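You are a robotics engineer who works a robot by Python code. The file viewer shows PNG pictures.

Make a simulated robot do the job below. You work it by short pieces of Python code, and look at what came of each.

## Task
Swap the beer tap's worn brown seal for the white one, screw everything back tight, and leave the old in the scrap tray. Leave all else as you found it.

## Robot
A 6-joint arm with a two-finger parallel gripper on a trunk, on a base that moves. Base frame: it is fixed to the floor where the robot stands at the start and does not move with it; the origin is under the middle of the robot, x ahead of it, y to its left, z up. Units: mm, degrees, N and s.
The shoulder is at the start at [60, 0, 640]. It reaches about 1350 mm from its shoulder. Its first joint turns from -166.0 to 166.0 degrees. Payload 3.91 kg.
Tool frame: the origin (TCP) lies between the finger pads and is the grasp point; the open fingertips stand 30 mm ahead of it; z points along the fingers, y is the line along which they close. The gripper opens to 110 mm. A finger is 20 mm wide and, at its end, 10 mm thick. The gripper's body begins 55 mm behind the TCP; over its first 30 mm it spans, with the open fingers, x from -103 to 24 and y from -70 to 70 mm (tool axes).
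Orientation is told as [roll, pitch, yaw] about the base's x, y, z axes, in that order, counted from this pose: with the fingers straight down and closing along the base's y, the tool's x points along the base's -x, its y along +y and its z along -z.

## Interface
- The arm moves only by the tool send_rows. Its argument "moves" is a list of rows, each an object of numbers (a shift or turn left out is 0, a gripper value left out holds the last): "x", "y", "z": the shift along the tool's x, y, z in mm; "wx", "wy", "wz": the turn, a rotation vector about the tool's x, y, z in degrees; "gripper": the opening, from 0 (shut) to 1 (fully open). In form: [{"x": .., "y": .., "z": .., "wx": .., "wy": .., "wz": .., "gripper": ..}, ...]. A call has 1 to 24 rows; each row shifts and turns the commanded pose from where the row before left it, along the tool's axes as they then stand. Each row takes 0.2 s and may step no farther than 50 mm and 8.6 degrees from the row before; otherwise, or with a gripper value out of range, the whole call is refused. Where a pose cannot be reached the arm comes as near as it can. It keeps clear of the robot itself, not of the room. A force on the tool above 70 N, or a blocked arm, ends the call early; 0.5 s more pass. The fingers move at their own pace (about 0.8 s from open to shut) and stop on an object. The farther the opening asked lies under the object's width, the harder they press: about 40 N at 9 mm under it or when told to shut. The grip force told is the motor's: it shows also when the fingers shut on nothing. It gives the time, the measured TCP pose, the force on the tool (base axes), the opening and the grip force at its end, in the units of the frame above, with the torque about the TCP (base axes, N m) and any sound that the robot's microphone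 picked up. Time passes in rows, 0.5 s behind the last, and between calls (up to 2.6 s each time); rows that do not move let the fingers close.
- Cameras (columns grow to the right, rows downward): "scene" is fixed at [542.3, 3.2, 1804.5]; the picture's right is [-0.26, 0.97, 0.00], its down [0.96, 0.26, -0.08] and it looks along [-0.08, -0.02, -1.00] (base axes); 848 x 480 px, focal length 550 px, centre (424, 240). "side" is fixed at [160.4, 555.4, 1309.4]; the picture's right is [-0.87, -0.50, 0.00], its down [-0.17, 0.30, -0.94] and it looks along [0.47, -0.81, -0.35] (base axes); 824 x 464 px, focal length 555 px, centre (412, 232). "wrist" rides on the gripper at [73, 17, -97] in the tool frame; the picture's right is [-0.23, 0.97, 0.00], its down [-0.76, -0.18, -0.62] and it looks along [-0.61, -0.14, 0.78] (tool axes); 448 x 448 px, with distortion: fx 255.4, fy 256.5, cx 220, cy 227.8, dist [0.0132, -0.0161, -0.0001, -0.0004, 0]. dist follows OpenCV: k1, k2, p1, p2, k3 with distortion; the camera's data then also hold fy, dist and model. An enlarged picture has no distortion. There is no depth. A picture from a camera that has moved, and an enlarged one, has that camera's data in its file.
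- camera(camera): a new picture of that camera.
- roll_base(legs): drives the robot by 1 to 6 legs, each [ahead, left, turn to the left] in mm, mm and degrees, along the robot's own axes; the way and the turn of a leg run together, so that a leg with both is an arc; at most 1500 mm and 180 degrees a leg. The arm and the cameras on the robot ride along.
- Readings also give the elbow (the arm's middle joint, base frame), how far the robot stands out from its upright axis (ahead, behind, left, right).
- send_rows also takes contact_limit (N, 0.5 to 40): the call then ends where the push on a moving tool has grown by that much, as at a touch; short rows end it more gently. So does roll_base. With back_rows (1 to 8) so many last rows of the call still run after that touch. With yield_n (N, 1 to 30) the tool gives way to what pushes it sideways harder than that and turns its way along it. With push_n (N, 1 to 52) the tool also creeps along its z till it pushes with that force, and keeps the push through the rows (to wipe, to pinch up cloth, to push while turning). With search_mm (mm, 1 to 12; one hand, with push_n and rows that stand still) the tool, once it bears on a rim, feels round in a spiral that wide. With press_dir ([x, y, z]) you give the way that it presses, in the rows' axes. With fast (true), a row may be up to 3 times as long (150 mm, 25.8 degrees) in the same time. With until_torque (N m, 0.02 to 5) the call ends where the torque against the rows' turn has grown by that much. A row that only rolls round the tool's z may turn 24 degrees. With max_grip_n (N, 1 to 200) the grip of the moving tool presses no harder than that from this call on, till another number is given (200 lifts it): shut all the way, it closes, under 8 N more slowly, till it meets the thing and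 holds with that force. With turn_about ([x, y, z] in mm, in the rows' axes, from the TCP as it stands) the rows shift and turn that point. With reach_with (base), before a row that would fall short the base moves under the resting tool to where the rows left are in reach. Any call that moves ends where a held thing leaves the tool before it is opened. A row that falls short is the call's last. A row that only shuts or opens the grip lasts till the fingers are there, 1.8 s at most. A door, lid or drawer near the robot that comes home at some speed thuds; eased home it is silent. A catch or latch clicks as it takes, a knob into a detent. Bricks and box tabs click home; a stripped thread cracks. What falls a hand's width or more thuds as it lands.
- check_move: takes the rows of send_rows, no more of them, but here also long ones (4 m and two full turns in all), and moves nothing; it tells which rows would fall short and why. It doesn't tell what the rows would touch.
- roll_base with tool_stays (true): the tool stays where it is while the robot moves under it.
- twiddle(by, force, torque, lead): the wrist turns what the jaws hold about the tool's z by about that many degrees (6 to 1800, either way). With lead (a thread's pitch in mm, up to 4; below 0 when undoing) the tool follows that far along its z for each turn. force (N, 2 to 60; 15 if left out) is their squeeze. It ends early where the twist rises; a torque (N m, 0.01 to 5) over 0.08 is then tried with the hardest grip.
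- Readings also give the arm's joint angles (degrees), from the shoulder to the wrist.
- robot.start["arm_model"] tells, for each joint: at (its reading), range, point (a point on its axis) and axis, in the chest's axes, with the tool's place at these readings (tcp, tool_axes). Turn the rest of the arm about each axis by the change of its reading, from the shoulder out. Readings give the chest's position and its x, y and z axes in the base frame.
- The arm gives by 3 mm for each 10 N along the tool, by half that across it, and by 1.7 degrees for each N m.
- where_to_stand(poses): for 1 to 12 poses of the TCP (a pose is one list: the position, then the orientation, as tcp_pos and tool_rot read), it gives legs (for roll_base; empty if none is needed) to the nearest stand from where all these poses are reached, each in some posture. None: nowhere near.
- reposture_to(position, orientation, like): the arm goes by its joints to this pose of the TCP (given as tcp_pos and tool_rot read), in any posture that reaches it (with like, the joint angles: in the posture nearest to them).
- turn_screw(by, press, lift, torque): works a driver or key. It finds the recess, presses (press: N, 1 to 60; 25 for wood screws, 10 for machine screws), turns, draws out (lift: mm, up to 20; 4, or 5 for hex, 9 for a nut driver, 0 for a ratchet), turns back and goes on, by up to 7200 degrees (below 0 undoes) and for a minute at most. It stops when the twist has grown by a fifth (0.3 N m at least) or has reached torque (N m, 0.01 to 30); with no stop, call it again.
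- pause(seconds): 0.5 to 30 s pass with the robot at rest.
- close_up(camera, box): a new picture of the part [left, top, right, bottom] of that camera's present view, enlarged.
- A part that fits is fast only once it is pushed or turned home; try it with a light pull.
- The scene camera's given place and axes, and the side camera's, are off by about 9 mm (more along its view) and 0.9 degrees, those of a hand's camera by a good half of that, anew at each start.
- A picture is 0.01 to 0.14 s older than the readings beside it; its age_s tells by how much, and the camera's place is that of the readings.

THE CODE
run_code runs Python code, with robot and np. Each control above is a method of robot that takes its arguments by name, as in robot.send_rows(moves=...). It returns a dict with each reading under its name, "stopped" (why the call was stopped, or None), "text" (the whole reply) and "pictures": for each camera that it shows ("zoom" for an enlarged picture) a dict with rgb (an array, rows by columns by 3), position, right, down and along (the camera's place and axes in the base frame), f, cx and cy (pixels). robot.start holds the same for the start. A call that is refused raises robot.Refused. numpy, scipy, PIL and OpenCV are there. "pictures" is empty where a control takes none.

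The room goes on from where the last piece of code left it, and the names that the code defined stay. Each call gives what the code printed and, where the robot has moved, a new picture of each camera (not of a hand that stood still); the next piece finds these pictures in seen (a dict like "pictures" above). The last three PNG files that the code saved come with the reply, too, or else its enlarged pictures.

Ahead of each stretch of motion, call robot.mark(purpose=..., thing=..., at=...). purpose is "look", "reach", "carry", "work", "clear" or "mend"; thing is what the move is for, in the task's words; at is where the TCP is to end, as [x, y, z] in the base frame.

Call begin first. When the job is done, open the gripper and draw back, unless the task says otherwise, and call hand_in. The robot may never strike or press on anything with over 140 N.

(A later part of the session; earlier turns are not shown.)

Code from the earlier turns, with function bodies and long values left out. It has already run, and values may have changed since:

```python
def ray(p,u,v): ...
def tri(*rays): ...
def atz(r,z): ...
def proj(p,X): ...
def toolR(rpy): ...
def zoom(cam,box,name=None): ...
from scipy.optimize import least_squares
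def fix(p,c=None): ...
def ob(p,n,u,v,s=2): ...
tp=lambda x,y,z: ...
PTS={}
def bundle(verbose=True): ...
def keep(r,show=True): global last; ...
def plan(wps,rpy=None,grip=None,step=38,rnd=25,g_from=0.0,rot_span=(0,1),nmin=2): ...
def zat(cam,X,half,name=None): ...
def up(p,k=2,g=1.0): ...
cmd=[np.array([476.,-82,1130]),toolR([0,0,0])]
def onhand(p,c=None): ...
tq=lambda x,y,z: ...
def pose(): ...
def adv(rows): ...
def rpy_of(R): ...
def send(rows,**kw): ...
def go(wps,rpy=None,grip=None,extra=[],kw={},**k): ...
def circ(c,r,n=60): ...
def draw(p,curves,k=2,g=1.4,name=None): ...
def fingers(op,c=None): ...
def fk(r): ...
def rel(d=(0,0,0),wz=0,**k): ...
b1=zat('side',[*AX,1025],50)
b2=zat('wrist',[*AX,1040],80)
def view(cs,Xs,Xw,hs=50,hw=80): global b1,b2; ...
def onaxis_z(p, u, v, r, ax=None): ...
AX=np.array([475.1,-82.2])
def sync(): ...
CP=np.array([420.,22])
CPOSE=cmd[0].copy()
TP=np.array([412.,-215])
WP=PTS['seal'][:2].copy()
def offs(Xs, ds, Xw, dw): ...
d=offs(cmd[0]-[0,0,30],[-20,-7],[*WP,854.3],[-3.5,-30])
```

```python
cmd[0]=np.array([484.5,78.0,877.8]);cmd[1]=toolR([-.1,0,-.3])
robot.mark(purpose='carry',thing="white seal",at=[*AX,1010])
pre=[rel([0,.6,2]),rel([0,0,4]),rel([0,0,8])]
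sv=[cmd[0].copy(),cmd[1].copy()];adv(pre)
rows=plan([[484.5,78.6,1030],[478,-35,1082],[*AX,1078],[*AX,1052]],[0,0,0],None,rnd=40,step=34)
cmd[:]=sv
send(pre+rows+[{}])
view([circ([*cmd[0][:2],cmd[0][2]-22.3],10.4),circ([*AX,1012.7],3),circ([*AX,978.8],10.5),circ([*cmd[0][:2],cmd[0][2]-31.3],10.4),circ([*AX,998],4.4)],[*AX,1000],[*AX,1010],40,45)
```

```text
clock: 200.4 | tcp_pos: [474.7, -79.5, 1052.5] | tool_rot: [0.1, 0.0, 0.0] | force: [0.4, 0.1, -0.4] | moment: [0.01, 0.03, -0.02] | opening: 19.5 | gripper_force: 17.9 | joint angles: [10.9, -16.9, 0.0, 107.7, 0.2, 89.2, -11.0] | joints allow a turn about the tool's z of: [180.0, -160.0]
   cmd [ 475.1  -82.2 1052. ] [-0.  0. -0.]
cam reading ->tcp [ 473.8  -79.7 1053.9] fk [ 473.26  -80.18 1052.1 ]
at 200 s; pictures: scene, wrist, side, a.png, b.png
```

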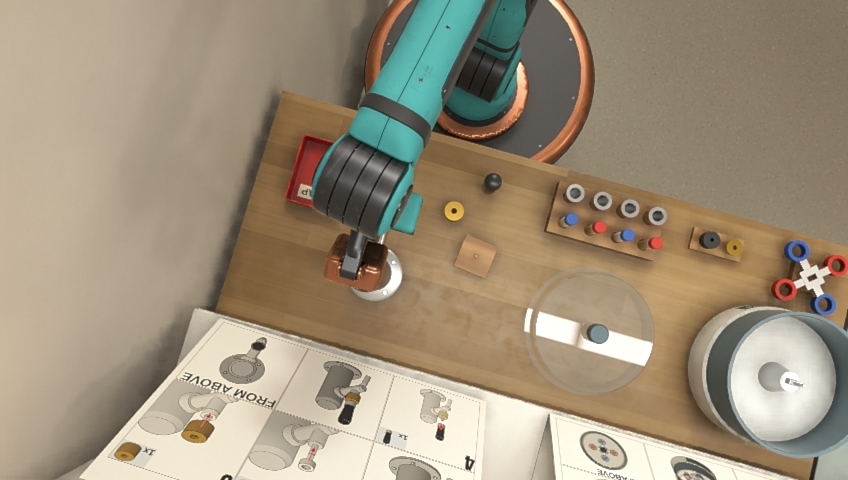

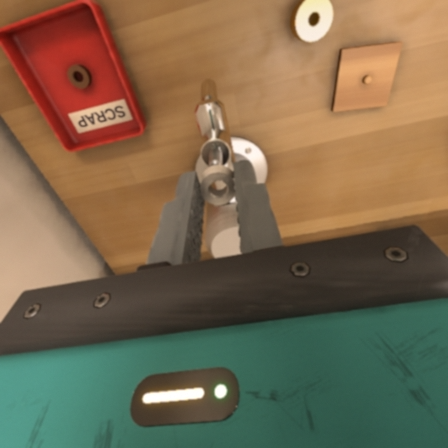

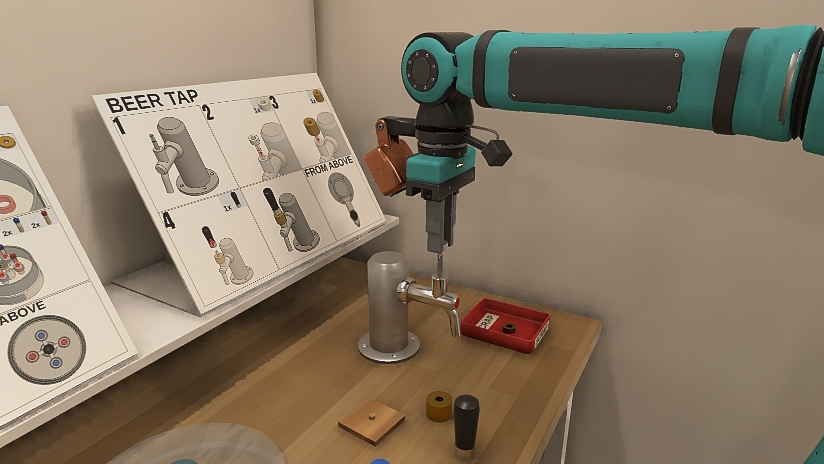

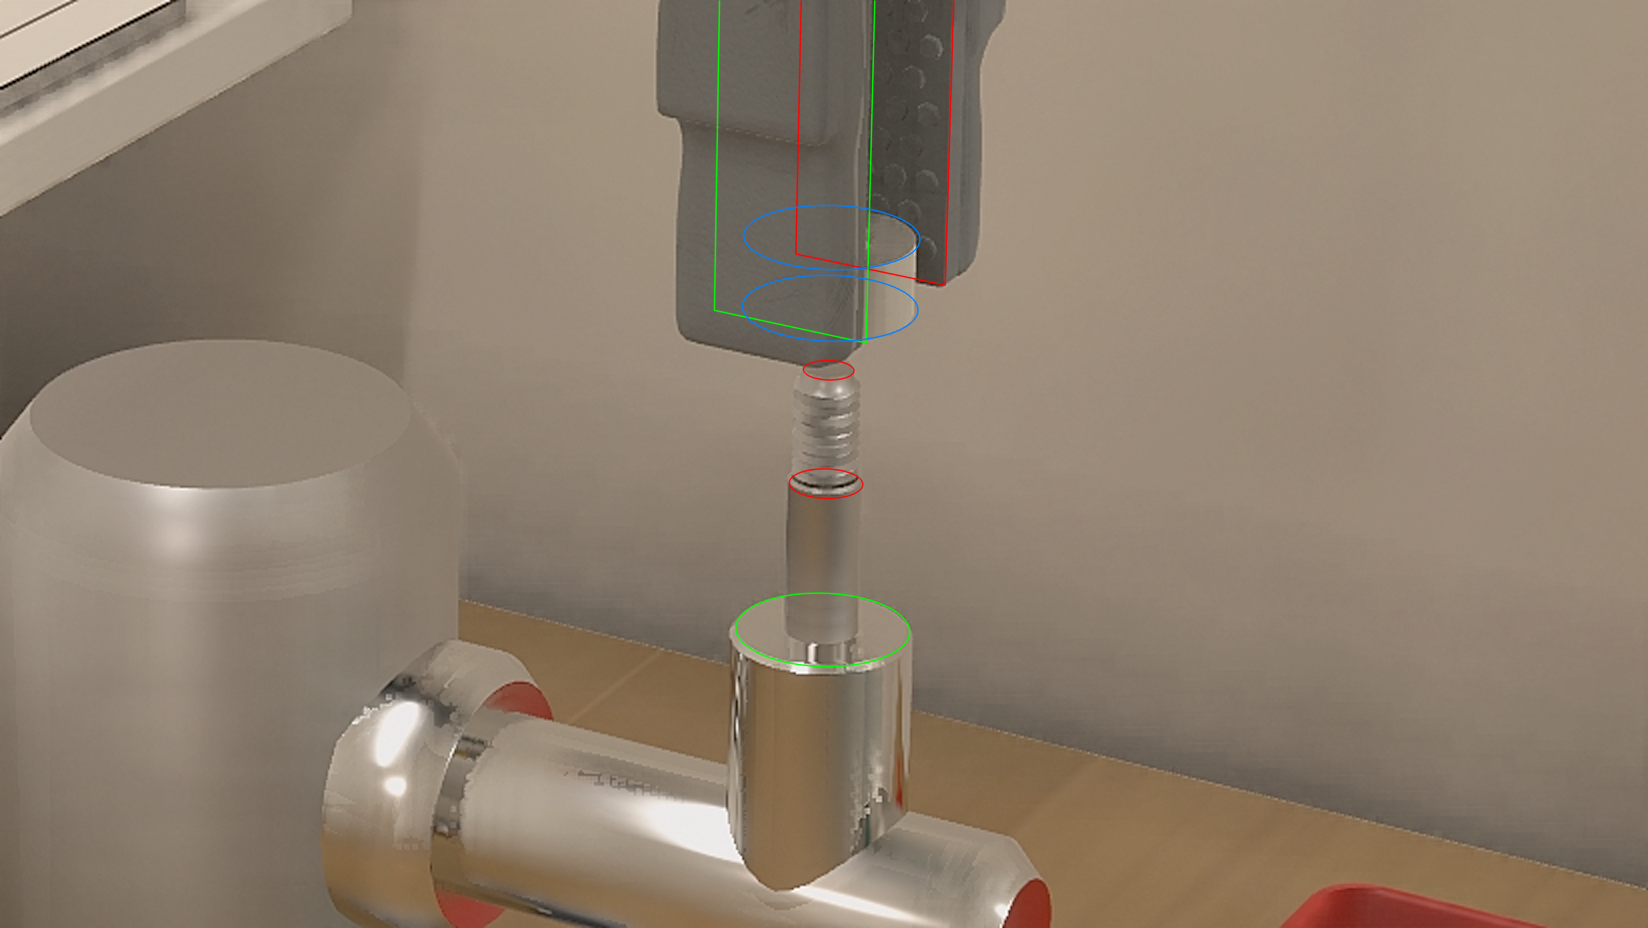

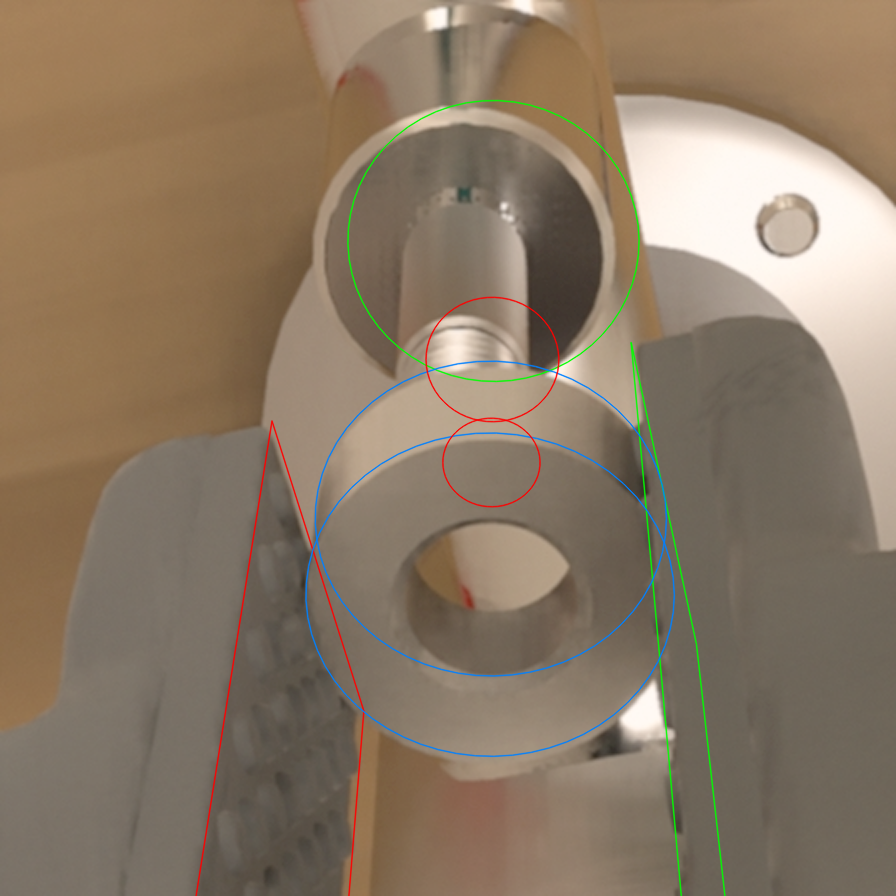

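```python
d=offs(cmd[0]-[0,0,30],[-2,1],[*AX,998],[-29,13])
cmd[0]=cmd[0]+d
go([[*AX,1045.5]],None,None,step=4,extra=[{}])
def vs(): view([circ([*cmd[0][:2],cmd[0][2]-22.3],10.4),circ([*AX,1012.7],3),circ([*AX,978.8],10.5),circ([*cmd[0][:2],cmd[0][2]-31.3],10.4),circ([*AX,998],4.4)],[*AX,1000],[*AX,1005],40,45)
vs()
```

```text
hand offset [-0.83  2.19  0.81] res [-0.05 -0.02  0.02  0.04]
clock: 201.1 | tcp_pos: [475.3, -81.2, 1047.4] | tool_rot: [0.1, 0.0, 0.0] | force: [-0.2, -0.5, -0.1] | moment: [0.01, 0.0, -0.02] | opening: 19.5 | gripper_force: 18.6 | joint angles: [11.2, -16.7, 0.0, 108.2, 0.2, 88.5, -11.3] | joints allow a turn about the tool's z of: [180.0, -160.0]
   cmd [ 475.1  -82.2 1045.5] [-0.  0. -0.]
cam reading ->tcp [ 475.6  -82.7 1046.9] fk [ 475.26  -82.82 1045.85]
at 201 s; pictures: scene, wrist, side, a.png, b.png
```

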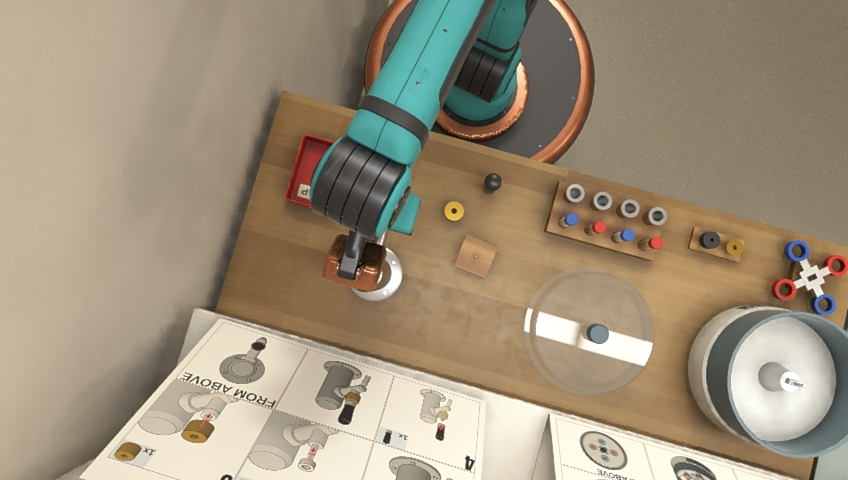

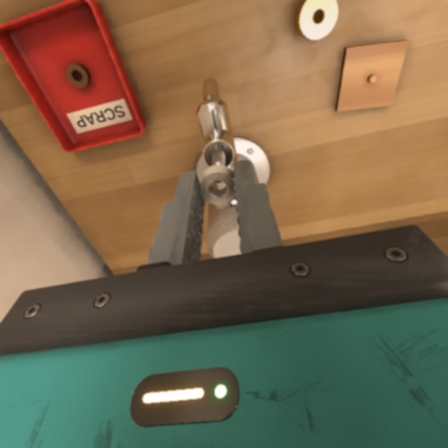

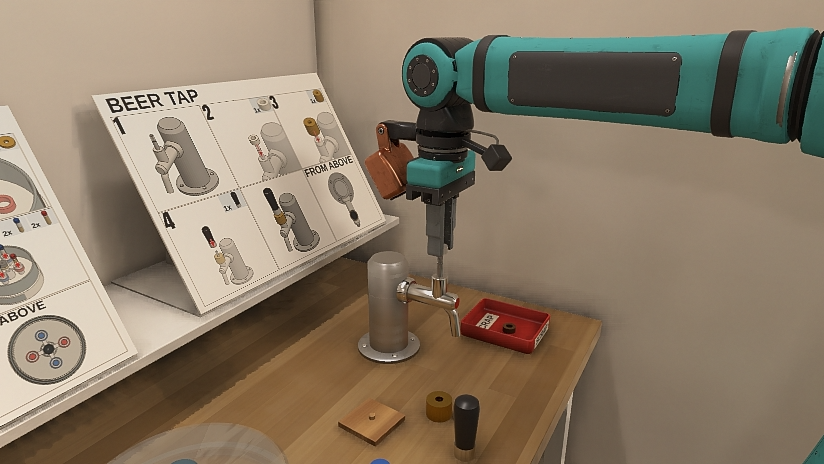

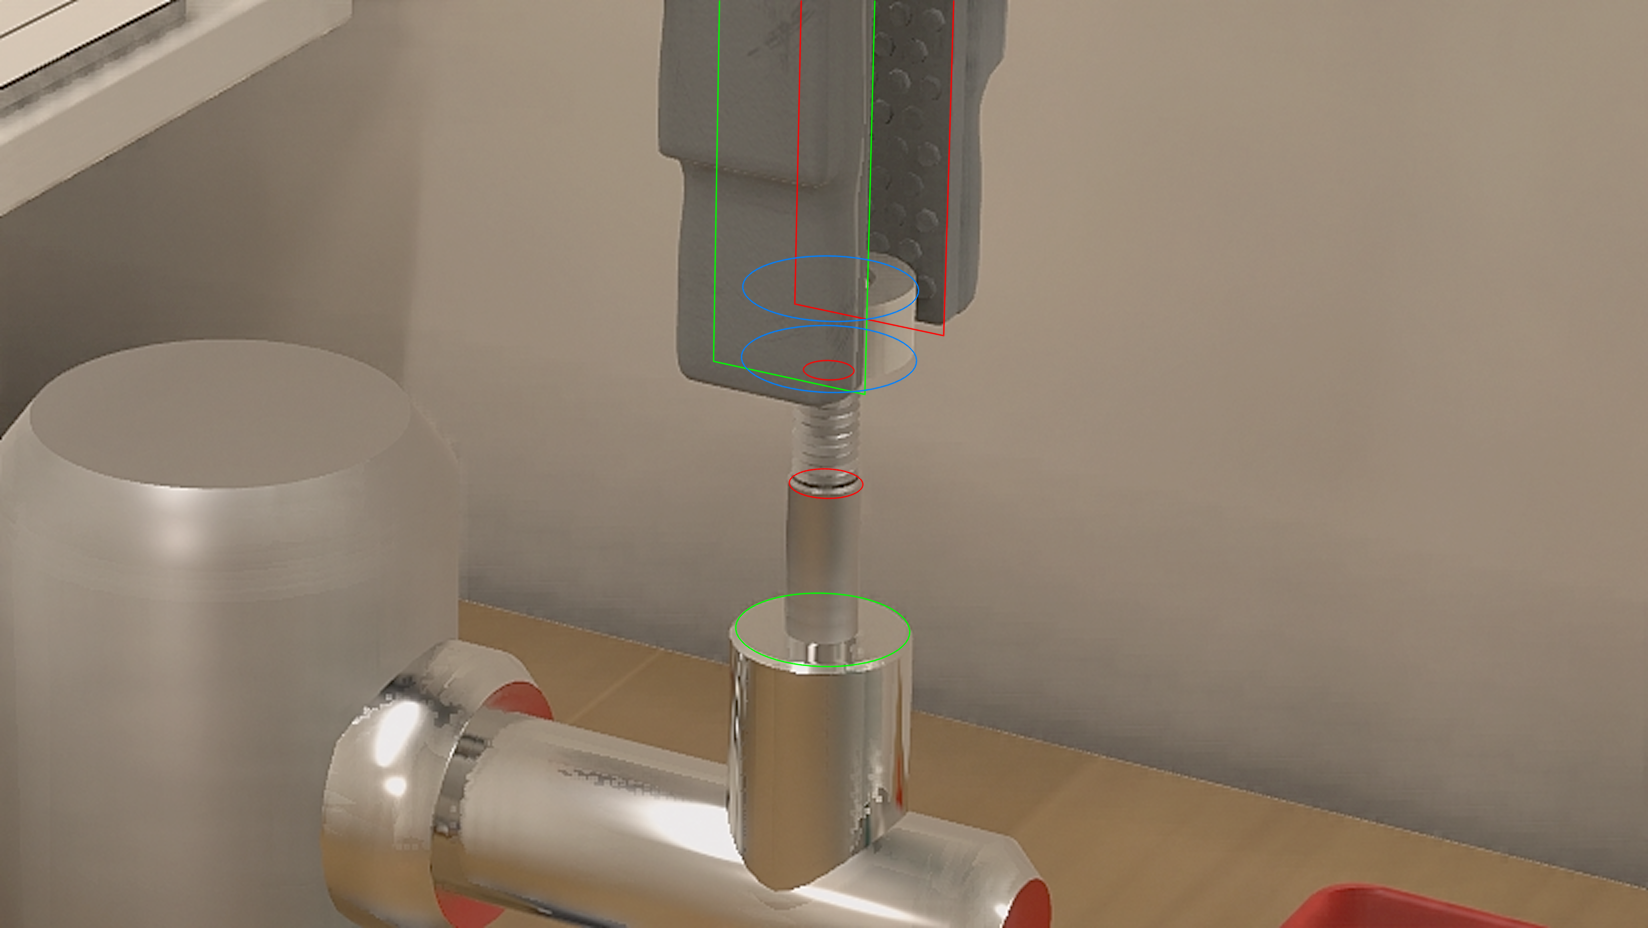

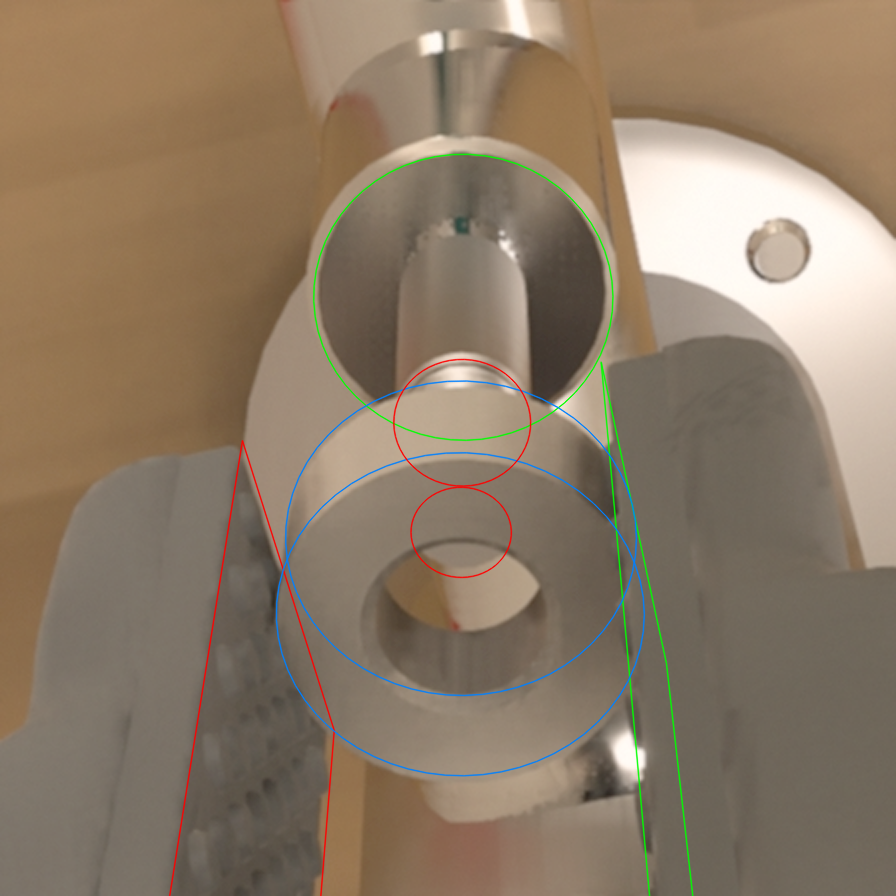

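```python
cmd[0][2]=1046.8
send([rel([-.1,0,-2.5]),rel([-.1,0,-2.5])]+[rel([0,0,-3]) for i in range(9)]+[rel([0,0,-1.5]) for i in range(6)],contact_limit=5)
vs()
```

```text
clock: 203.1 | tcp_pos: [474.1, -81.7, 1030.0] | tool_rot: [0.2, 0.0, 0.0] | force: [1.1, 2.1, -0.8] | moment: [0.08, -0.04, 0.0] | opening: 19.5 | gripper_force: 18.2 | joint angles: [11.4, -16.9, 0.0, 110.1, 0.3, 86.7, -11.5] | joints allow a turn about the tool's z of: [180.0, -160.0] | stopped in row 8: the force on the tool changed by as much as was asked; the commanded pose now lies on the row's line, as far along as the tool got
STOPPED stopped in row 8: the force on the tool changed by as much as was asked; the commanded pose now lies on the row's line, as far along as the tool got
   cmd [ 474.12  -83.16 1029.52] [0.2 0.  0. ]
cam reading ->tcp [ 474.3   -83.46 1030.84] fk [ 474.13  -83.42 1029.15]
at 203 s; pictures: scene, wrist, side, a.png, b.png
```

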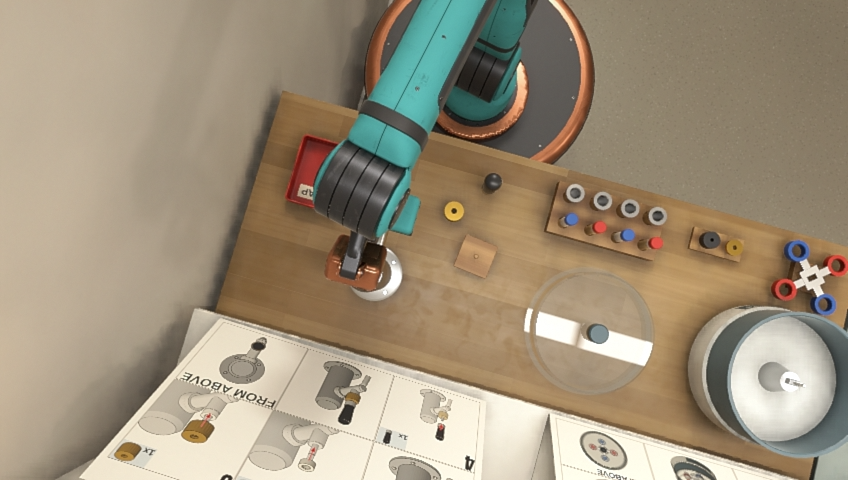

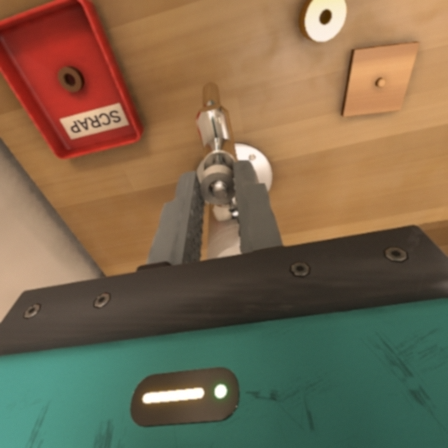

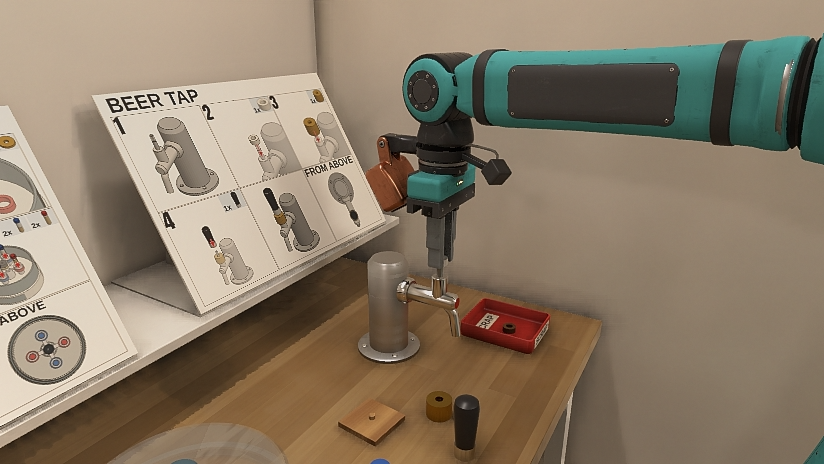

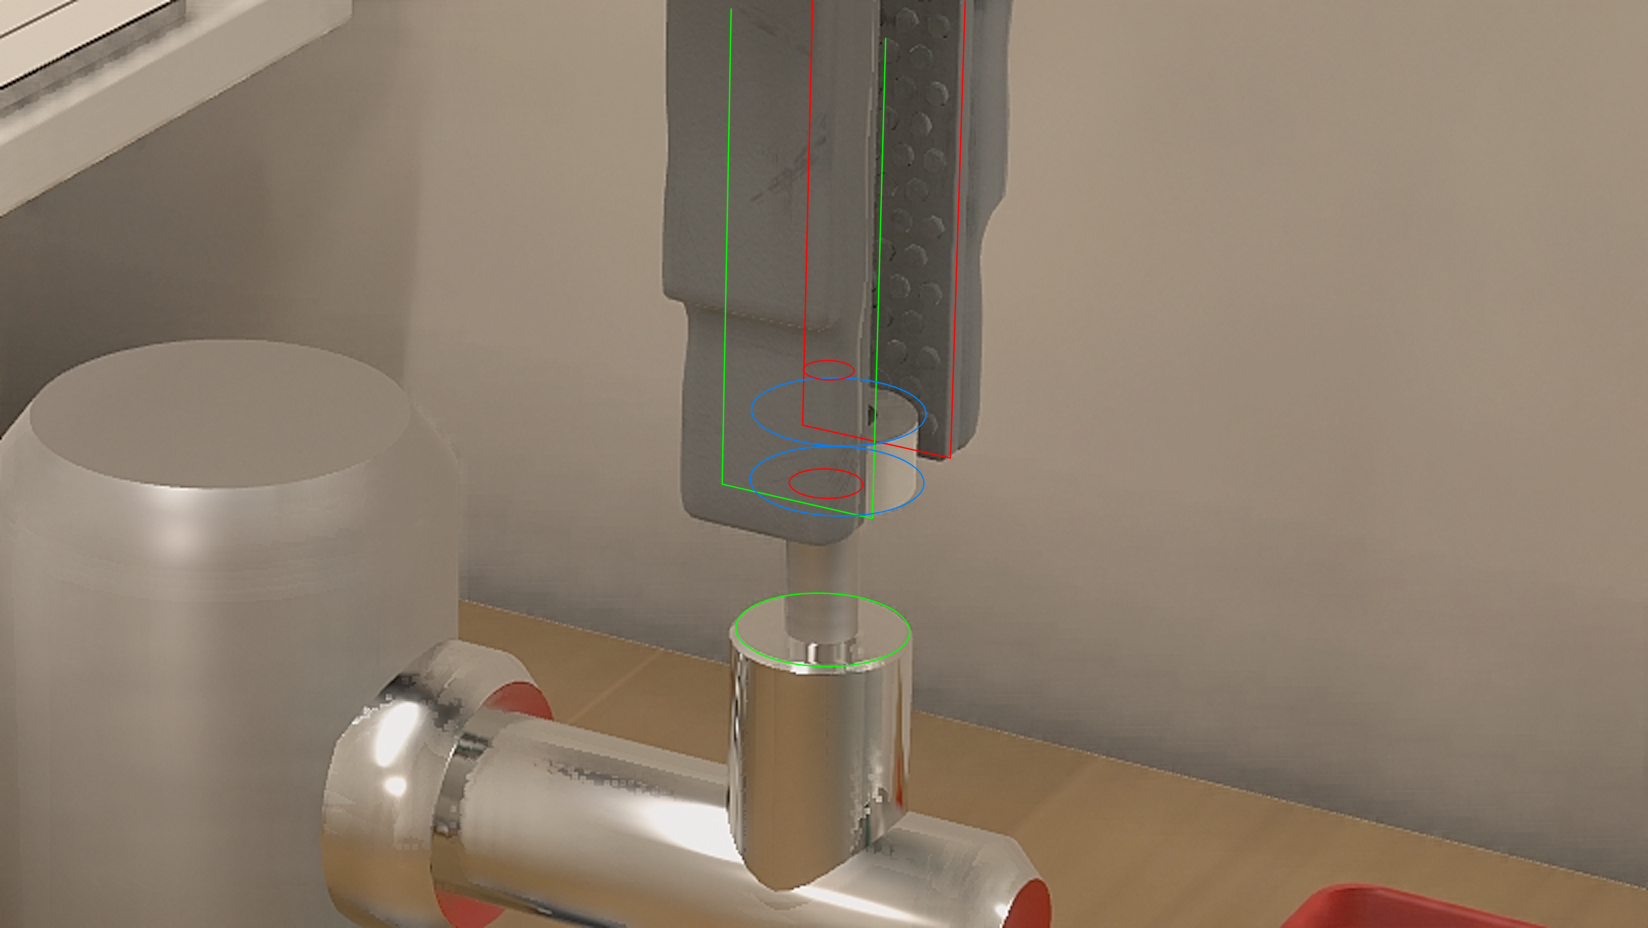

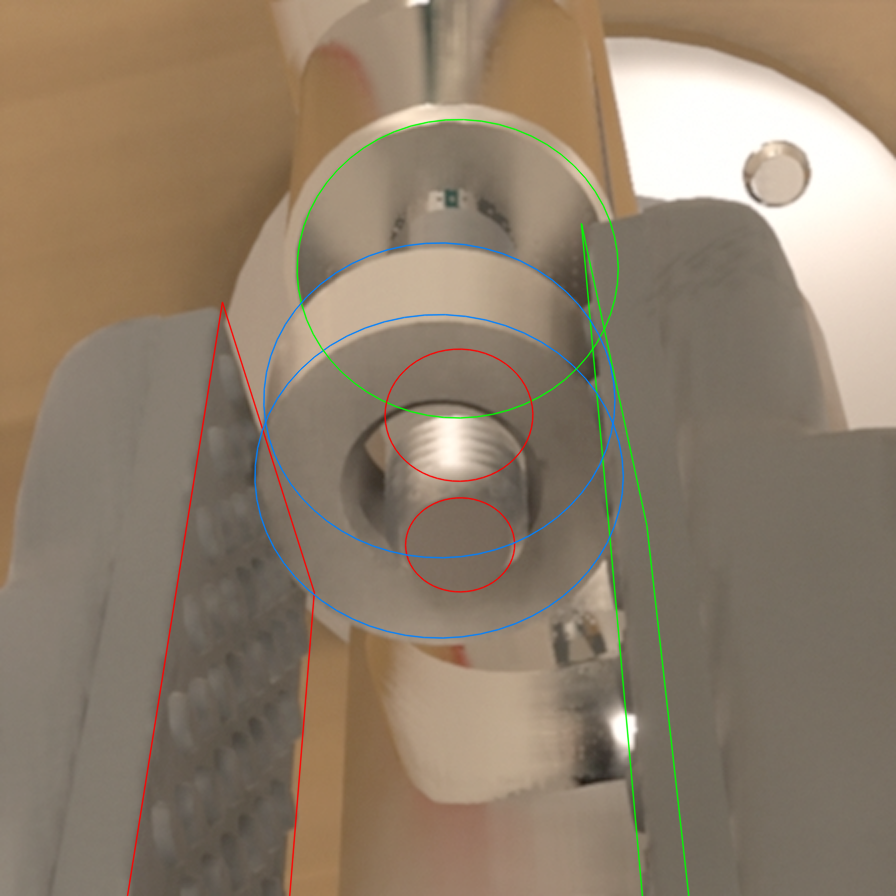

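```python
cmd[0]=np.array([475.0,-83.3,1029.3])
send([rel([.1,1.2,0]),rel([0,0,-1]),rel([0,0,-2])]+[rel([0,0,-3]) for i in range(4)]+[rel([0,0,-1.5]) for i in range(6)],contact_limit=6)
vs()
```

```text
clock: 205.9 | tcp_pos: [474.5, -81.1, 1011.4] | tool_rot: [0.2, 0.0, 0.0] | force: [0.1, 1.9, 1.1] | moment: [0.04, 0.04, 0.0] | opening: 19.5 | gripper_force: 18.5 | joint angles: [11.3, -16.8, 0.0, 112.0, 0.3, 84.8, -11.4] | joints allow a turn about the tool's z of: [180.0, -160.0] | stopped in row 12: the force on the tool changed by as much as was asked; the commanded pose now lies on the row's line, as far along as the tool got
STOPPED stopped in row 12: the force on the tool changed by as much as was asked; the commanded pose now lies on the row's line, as far along as the tool got
   cmd [ 474.8   -82.68 1010.77] [0.2 0.  0. ]
cam reading ->tcp [ 475.9   -83.46 1012.44] fk [ 475.11  -83.06 1010.24]
at 206 s; pictures: scene, wrist, side, a.png, b.png
```

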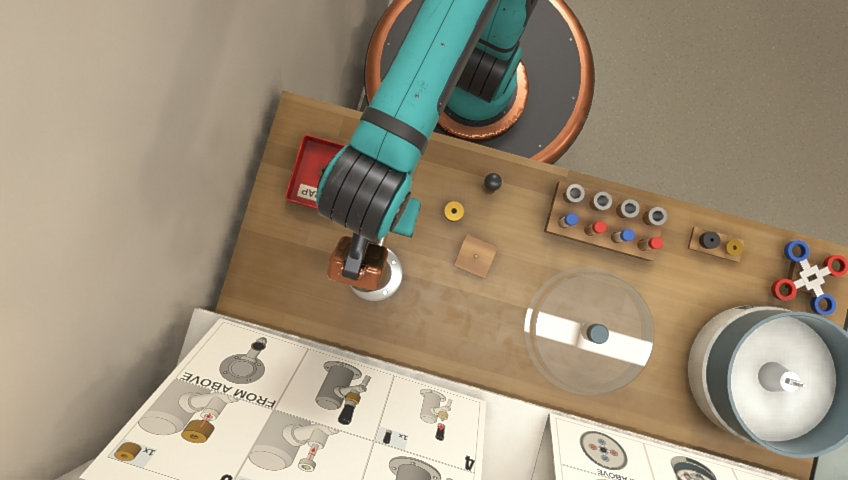

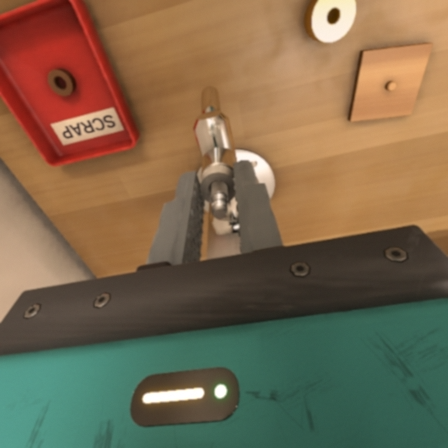

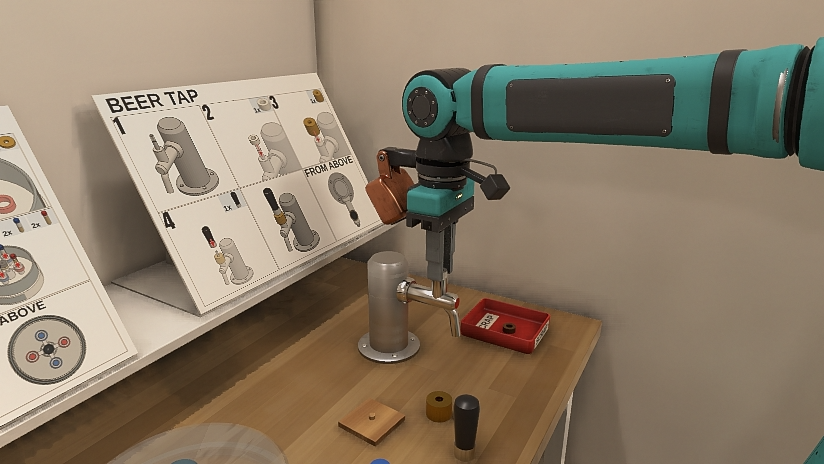

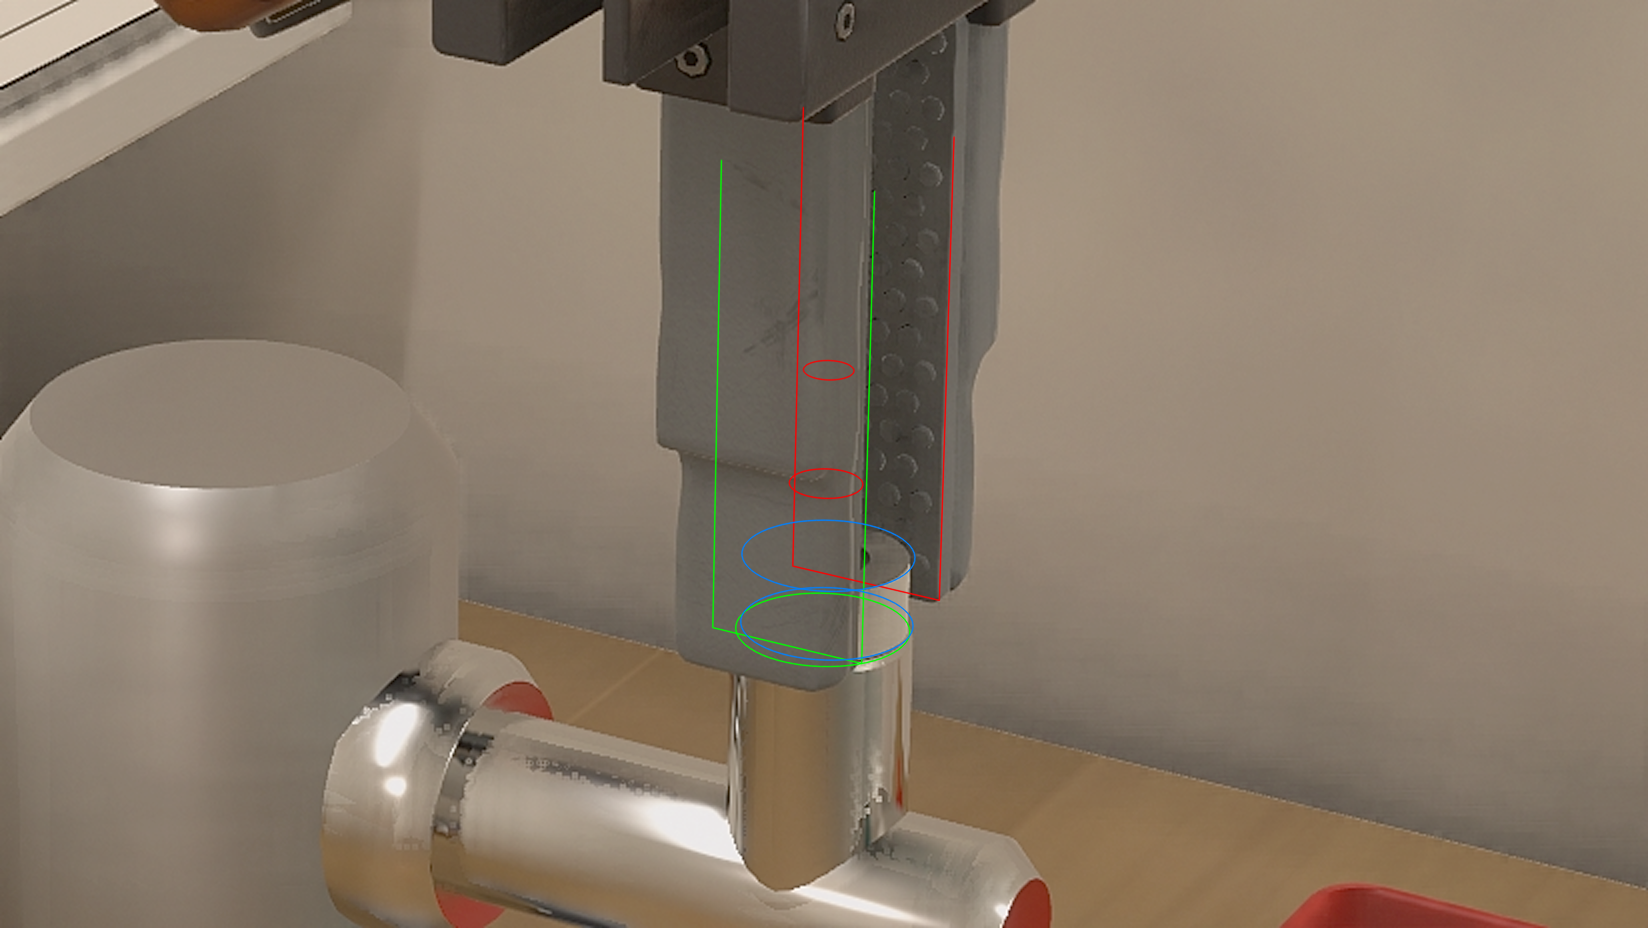

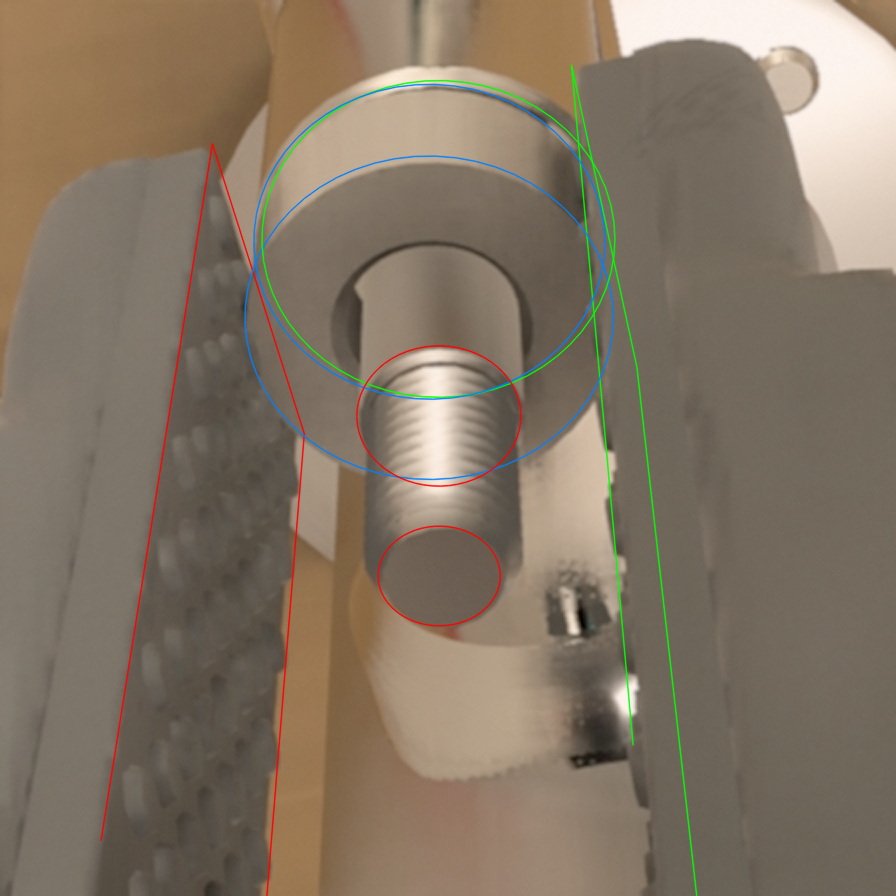

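```python
robot.mark(purpose='work',thing="white seal",at=[*AX,1010])
send([rel([0,.7,-1]),rel([0,0,-2]),{},{}])
robot.mark(purpose='clear',thing="white seal",at=[*AX,1070])
send([rel([0,0,2.5]),{'gripper':46/110}])
s_side=zat('side',[*AX,1000],40,'c.png')
robot.mark(purpose='reach',thing="beer tap's brass collar",at=list(CPOSE))
go([[*cmd[0][:2],1078],[*CPOSE[:2],1045],[*CPOSE[:2],890]],[0,0,0],46,rnd=32,step=38)
view([circ([*CPOSE[:2],861.3],16.6),circ([*CPOSE[:2],861.3],5.2)],[*CP,860],[*CP,860],40,65)
```

```text
clock: 206.8 | tcp_pos: [474.7, -80.7, 1011.3] | tool_rot: [0.0, 0.1, 0.0] | force: [-1.8, -0.6, 5.4] | mean force: [-2.25, -0.88, 5.19] | moment: [-0.03, 0.05, 0.03] | opening: 19.5 | gripper_force: 17.6 | joint angles: [11.1, -16.8, 0.0, 112.0, 0.1, 84.8, -11.2] | joints allow a turn about the tool's z of: [180.0, -160.0]
   cmd [ 474.8   -81.98 1007.77] [0.2 0.  0. ]
clock: 207.5 | tcp_pos: [475.7, -81.0, 1010.9] | tool_rot: [0.0, 0.0, 0.1] | force: [0.2, 0.1, -0.7] | moment: [0.04, 0.0, 0.01] | opening: 45.8 | gripper_force: 0.0 | joint angles: [11.0, -16.8, 0.0, 112.1, 0.0, 84.8, -11.1] | joints allow a turn about the tool's z of: [180.0, -160.0]
   cmd [ 474.8   -81.98 1010.27] [0.2 0.  0. ]
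clock: 210.2 | tcp_pos: [421.9, 22.1, 889.9] | tool_rot: [0.0, -0.2, 0.2] | force: [-0.5, 0.3, 0.4] | moment: [0.01, -0.03, 0.01] | opening: 45.8 | gripper_force: 0.0 | joint angles: [-3.6, -21.8, 0.0, 128.3, 0.0, 73.2, 3.5] | joints allow a turn about the tool's z of: [160.0, -170.0]
   cmd [420.22  21.04 890.  ] [-0.  0.  0.]
cam reading ->tcp [420.5  20.7 890.1] fk [421.91  21.21 889.39]
at 210 s; pictures: scene, wrist, side, c.png, a.png, b.png
```

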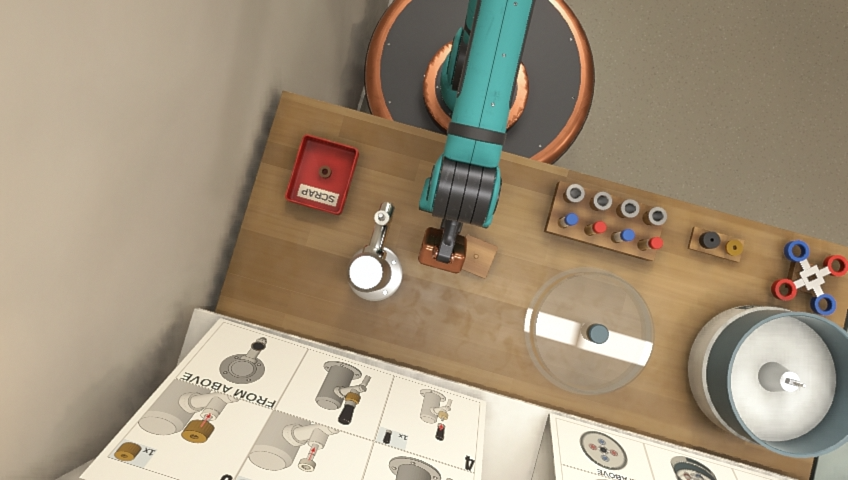

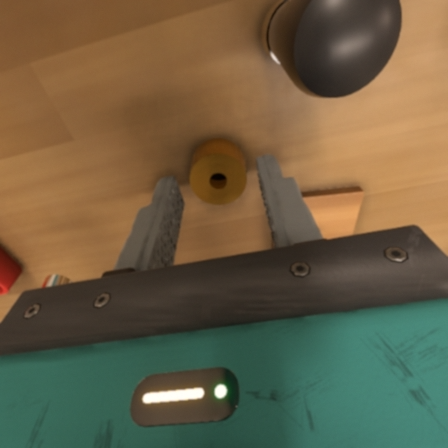

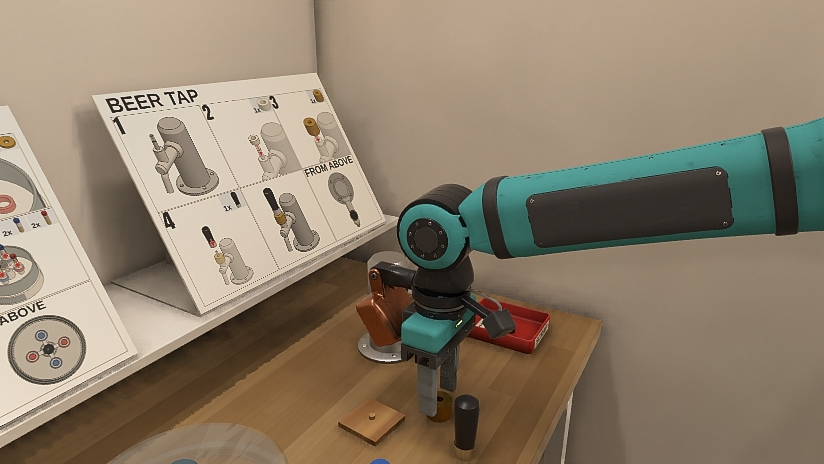

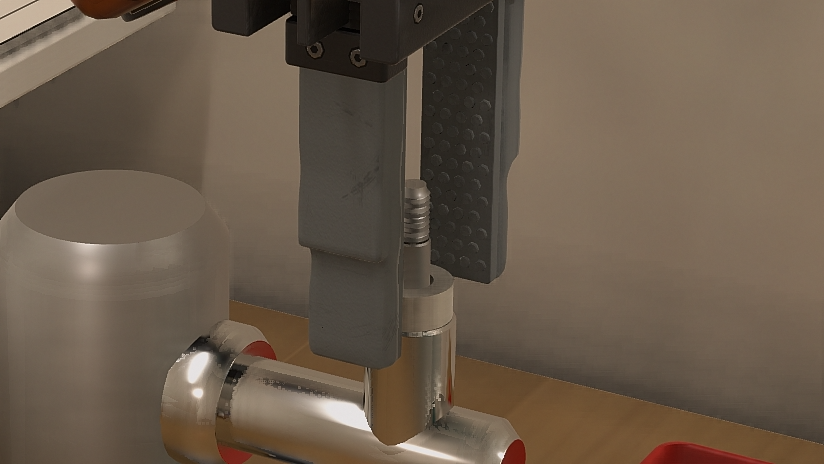

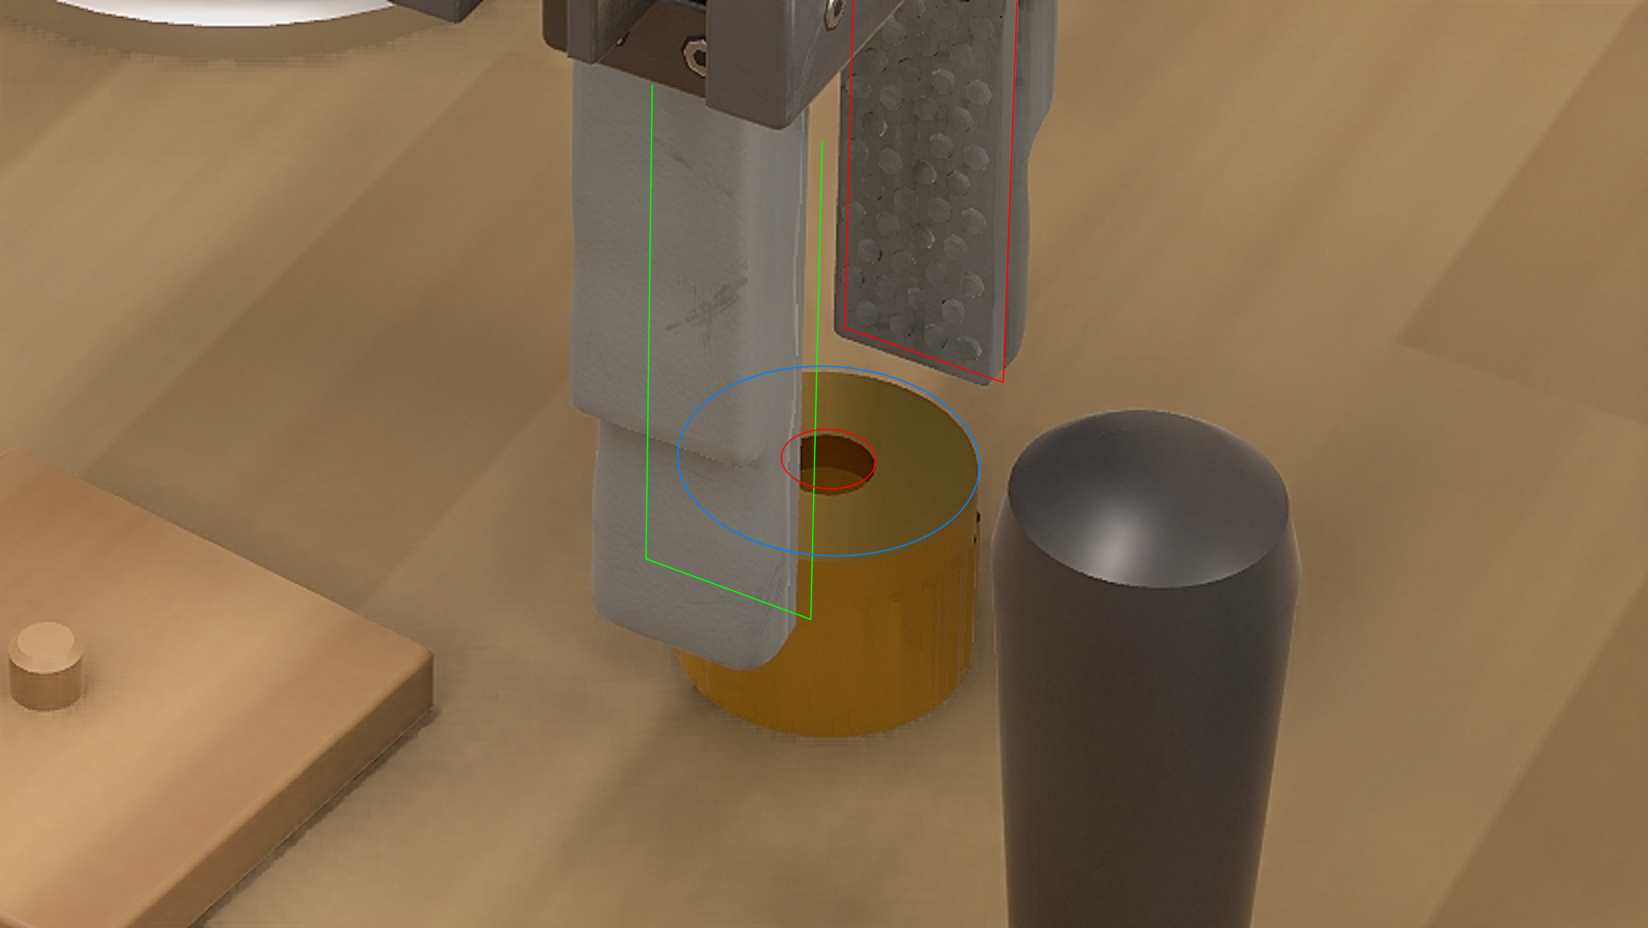

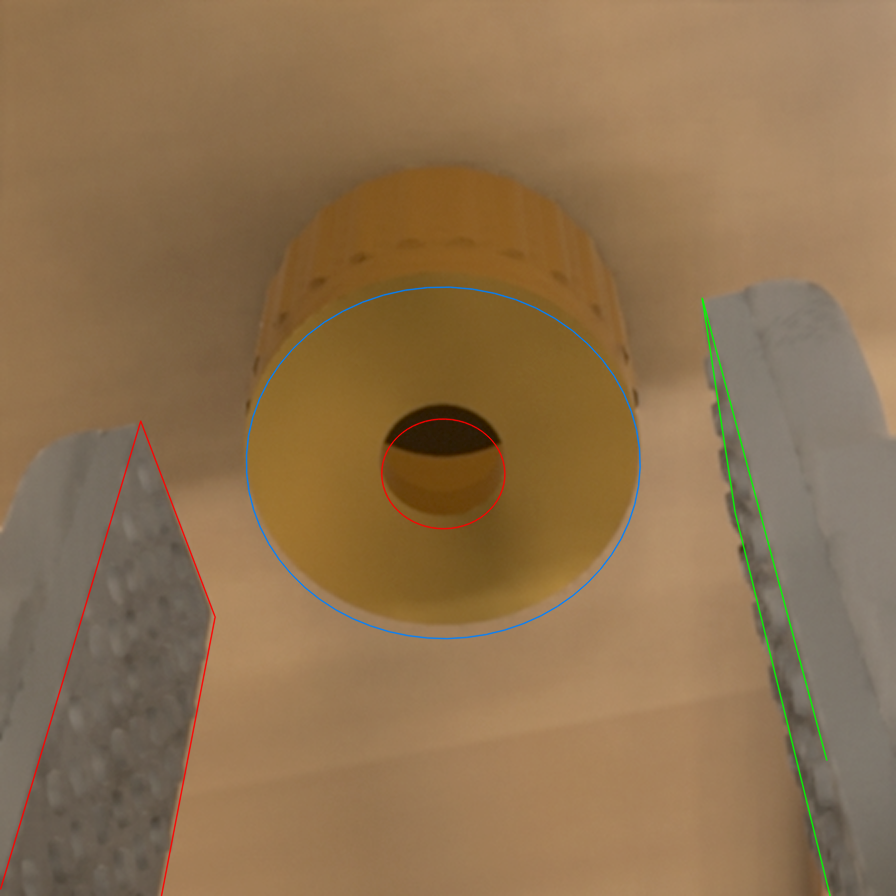

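```python
d=offs(cmd[0]-[0,0,30],[-12,-1],[*CPOSE[:2],861.3],[-1,-14])
cmd[0]=cmd[0]+d;cmd[1]=toolR([0,-.15,.1])
go([[*CPOSE[:2],871.8]],[0,0,0],None,step=8,extra=[{}])
send([{'gripper':0},{}],max_grip_n=30)
view([circ([*cmd[0][:2],cmd[0][2]-10.5],16.6),circ([*cmd[0][:2],cmd[0][2]-10.5],5.2)],[*CP,860],[*CP,860],40,65)
```

```text
hand offset [ 1.65 -0.31 -0.69] res [-0.1  -0.07  0.04  0.13]
clock: 211.3 | tcp_pos: [419.1, 23.5, 872.4] | tool_rot: [0.0, -0.2, 0.2] | force: [-0.4, 0.0, -0.3] | moment: [0.01, -0.01, -0.02] | opening: 45.8 | gripper_force: 0.1 | joint angles: [-3.7, -21.6, 0.0, 130.1, 0.0, 71.2, 3.6] | joints allow a turn about the tool's z of: [160.0, -170.0]
   cmd [420.22  21.04 871.8 ] [0. 0. 0.]
clock: 212.2 | tcp_pos: [419.1, 23.7, 872.4] | tool_rot: [0.0, -0.1, 0.2] | force: [-0.5, -0.4, -0.5] | mean force: [0.06, -0.15, 0.35] | moment: [0.0, -0.01, 0.01] | opening: 32.5 | gripper_force: 27.8 | joint angles: [-3.8, -21.6, 0.0, 130.1, -0.1, 71.3, 3.7] | joints allow a turn about the tool's z of: [160.0, -170.0]
   cmd [420.22  21.04 871.8 ] [0. 0. 0.]
cam reading ->tcp [420.2  21.  872.7] fk [419.32  21.95 871.3 ]
at 212 s; pictures: scene, wrist, side, a.png, b.png
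```

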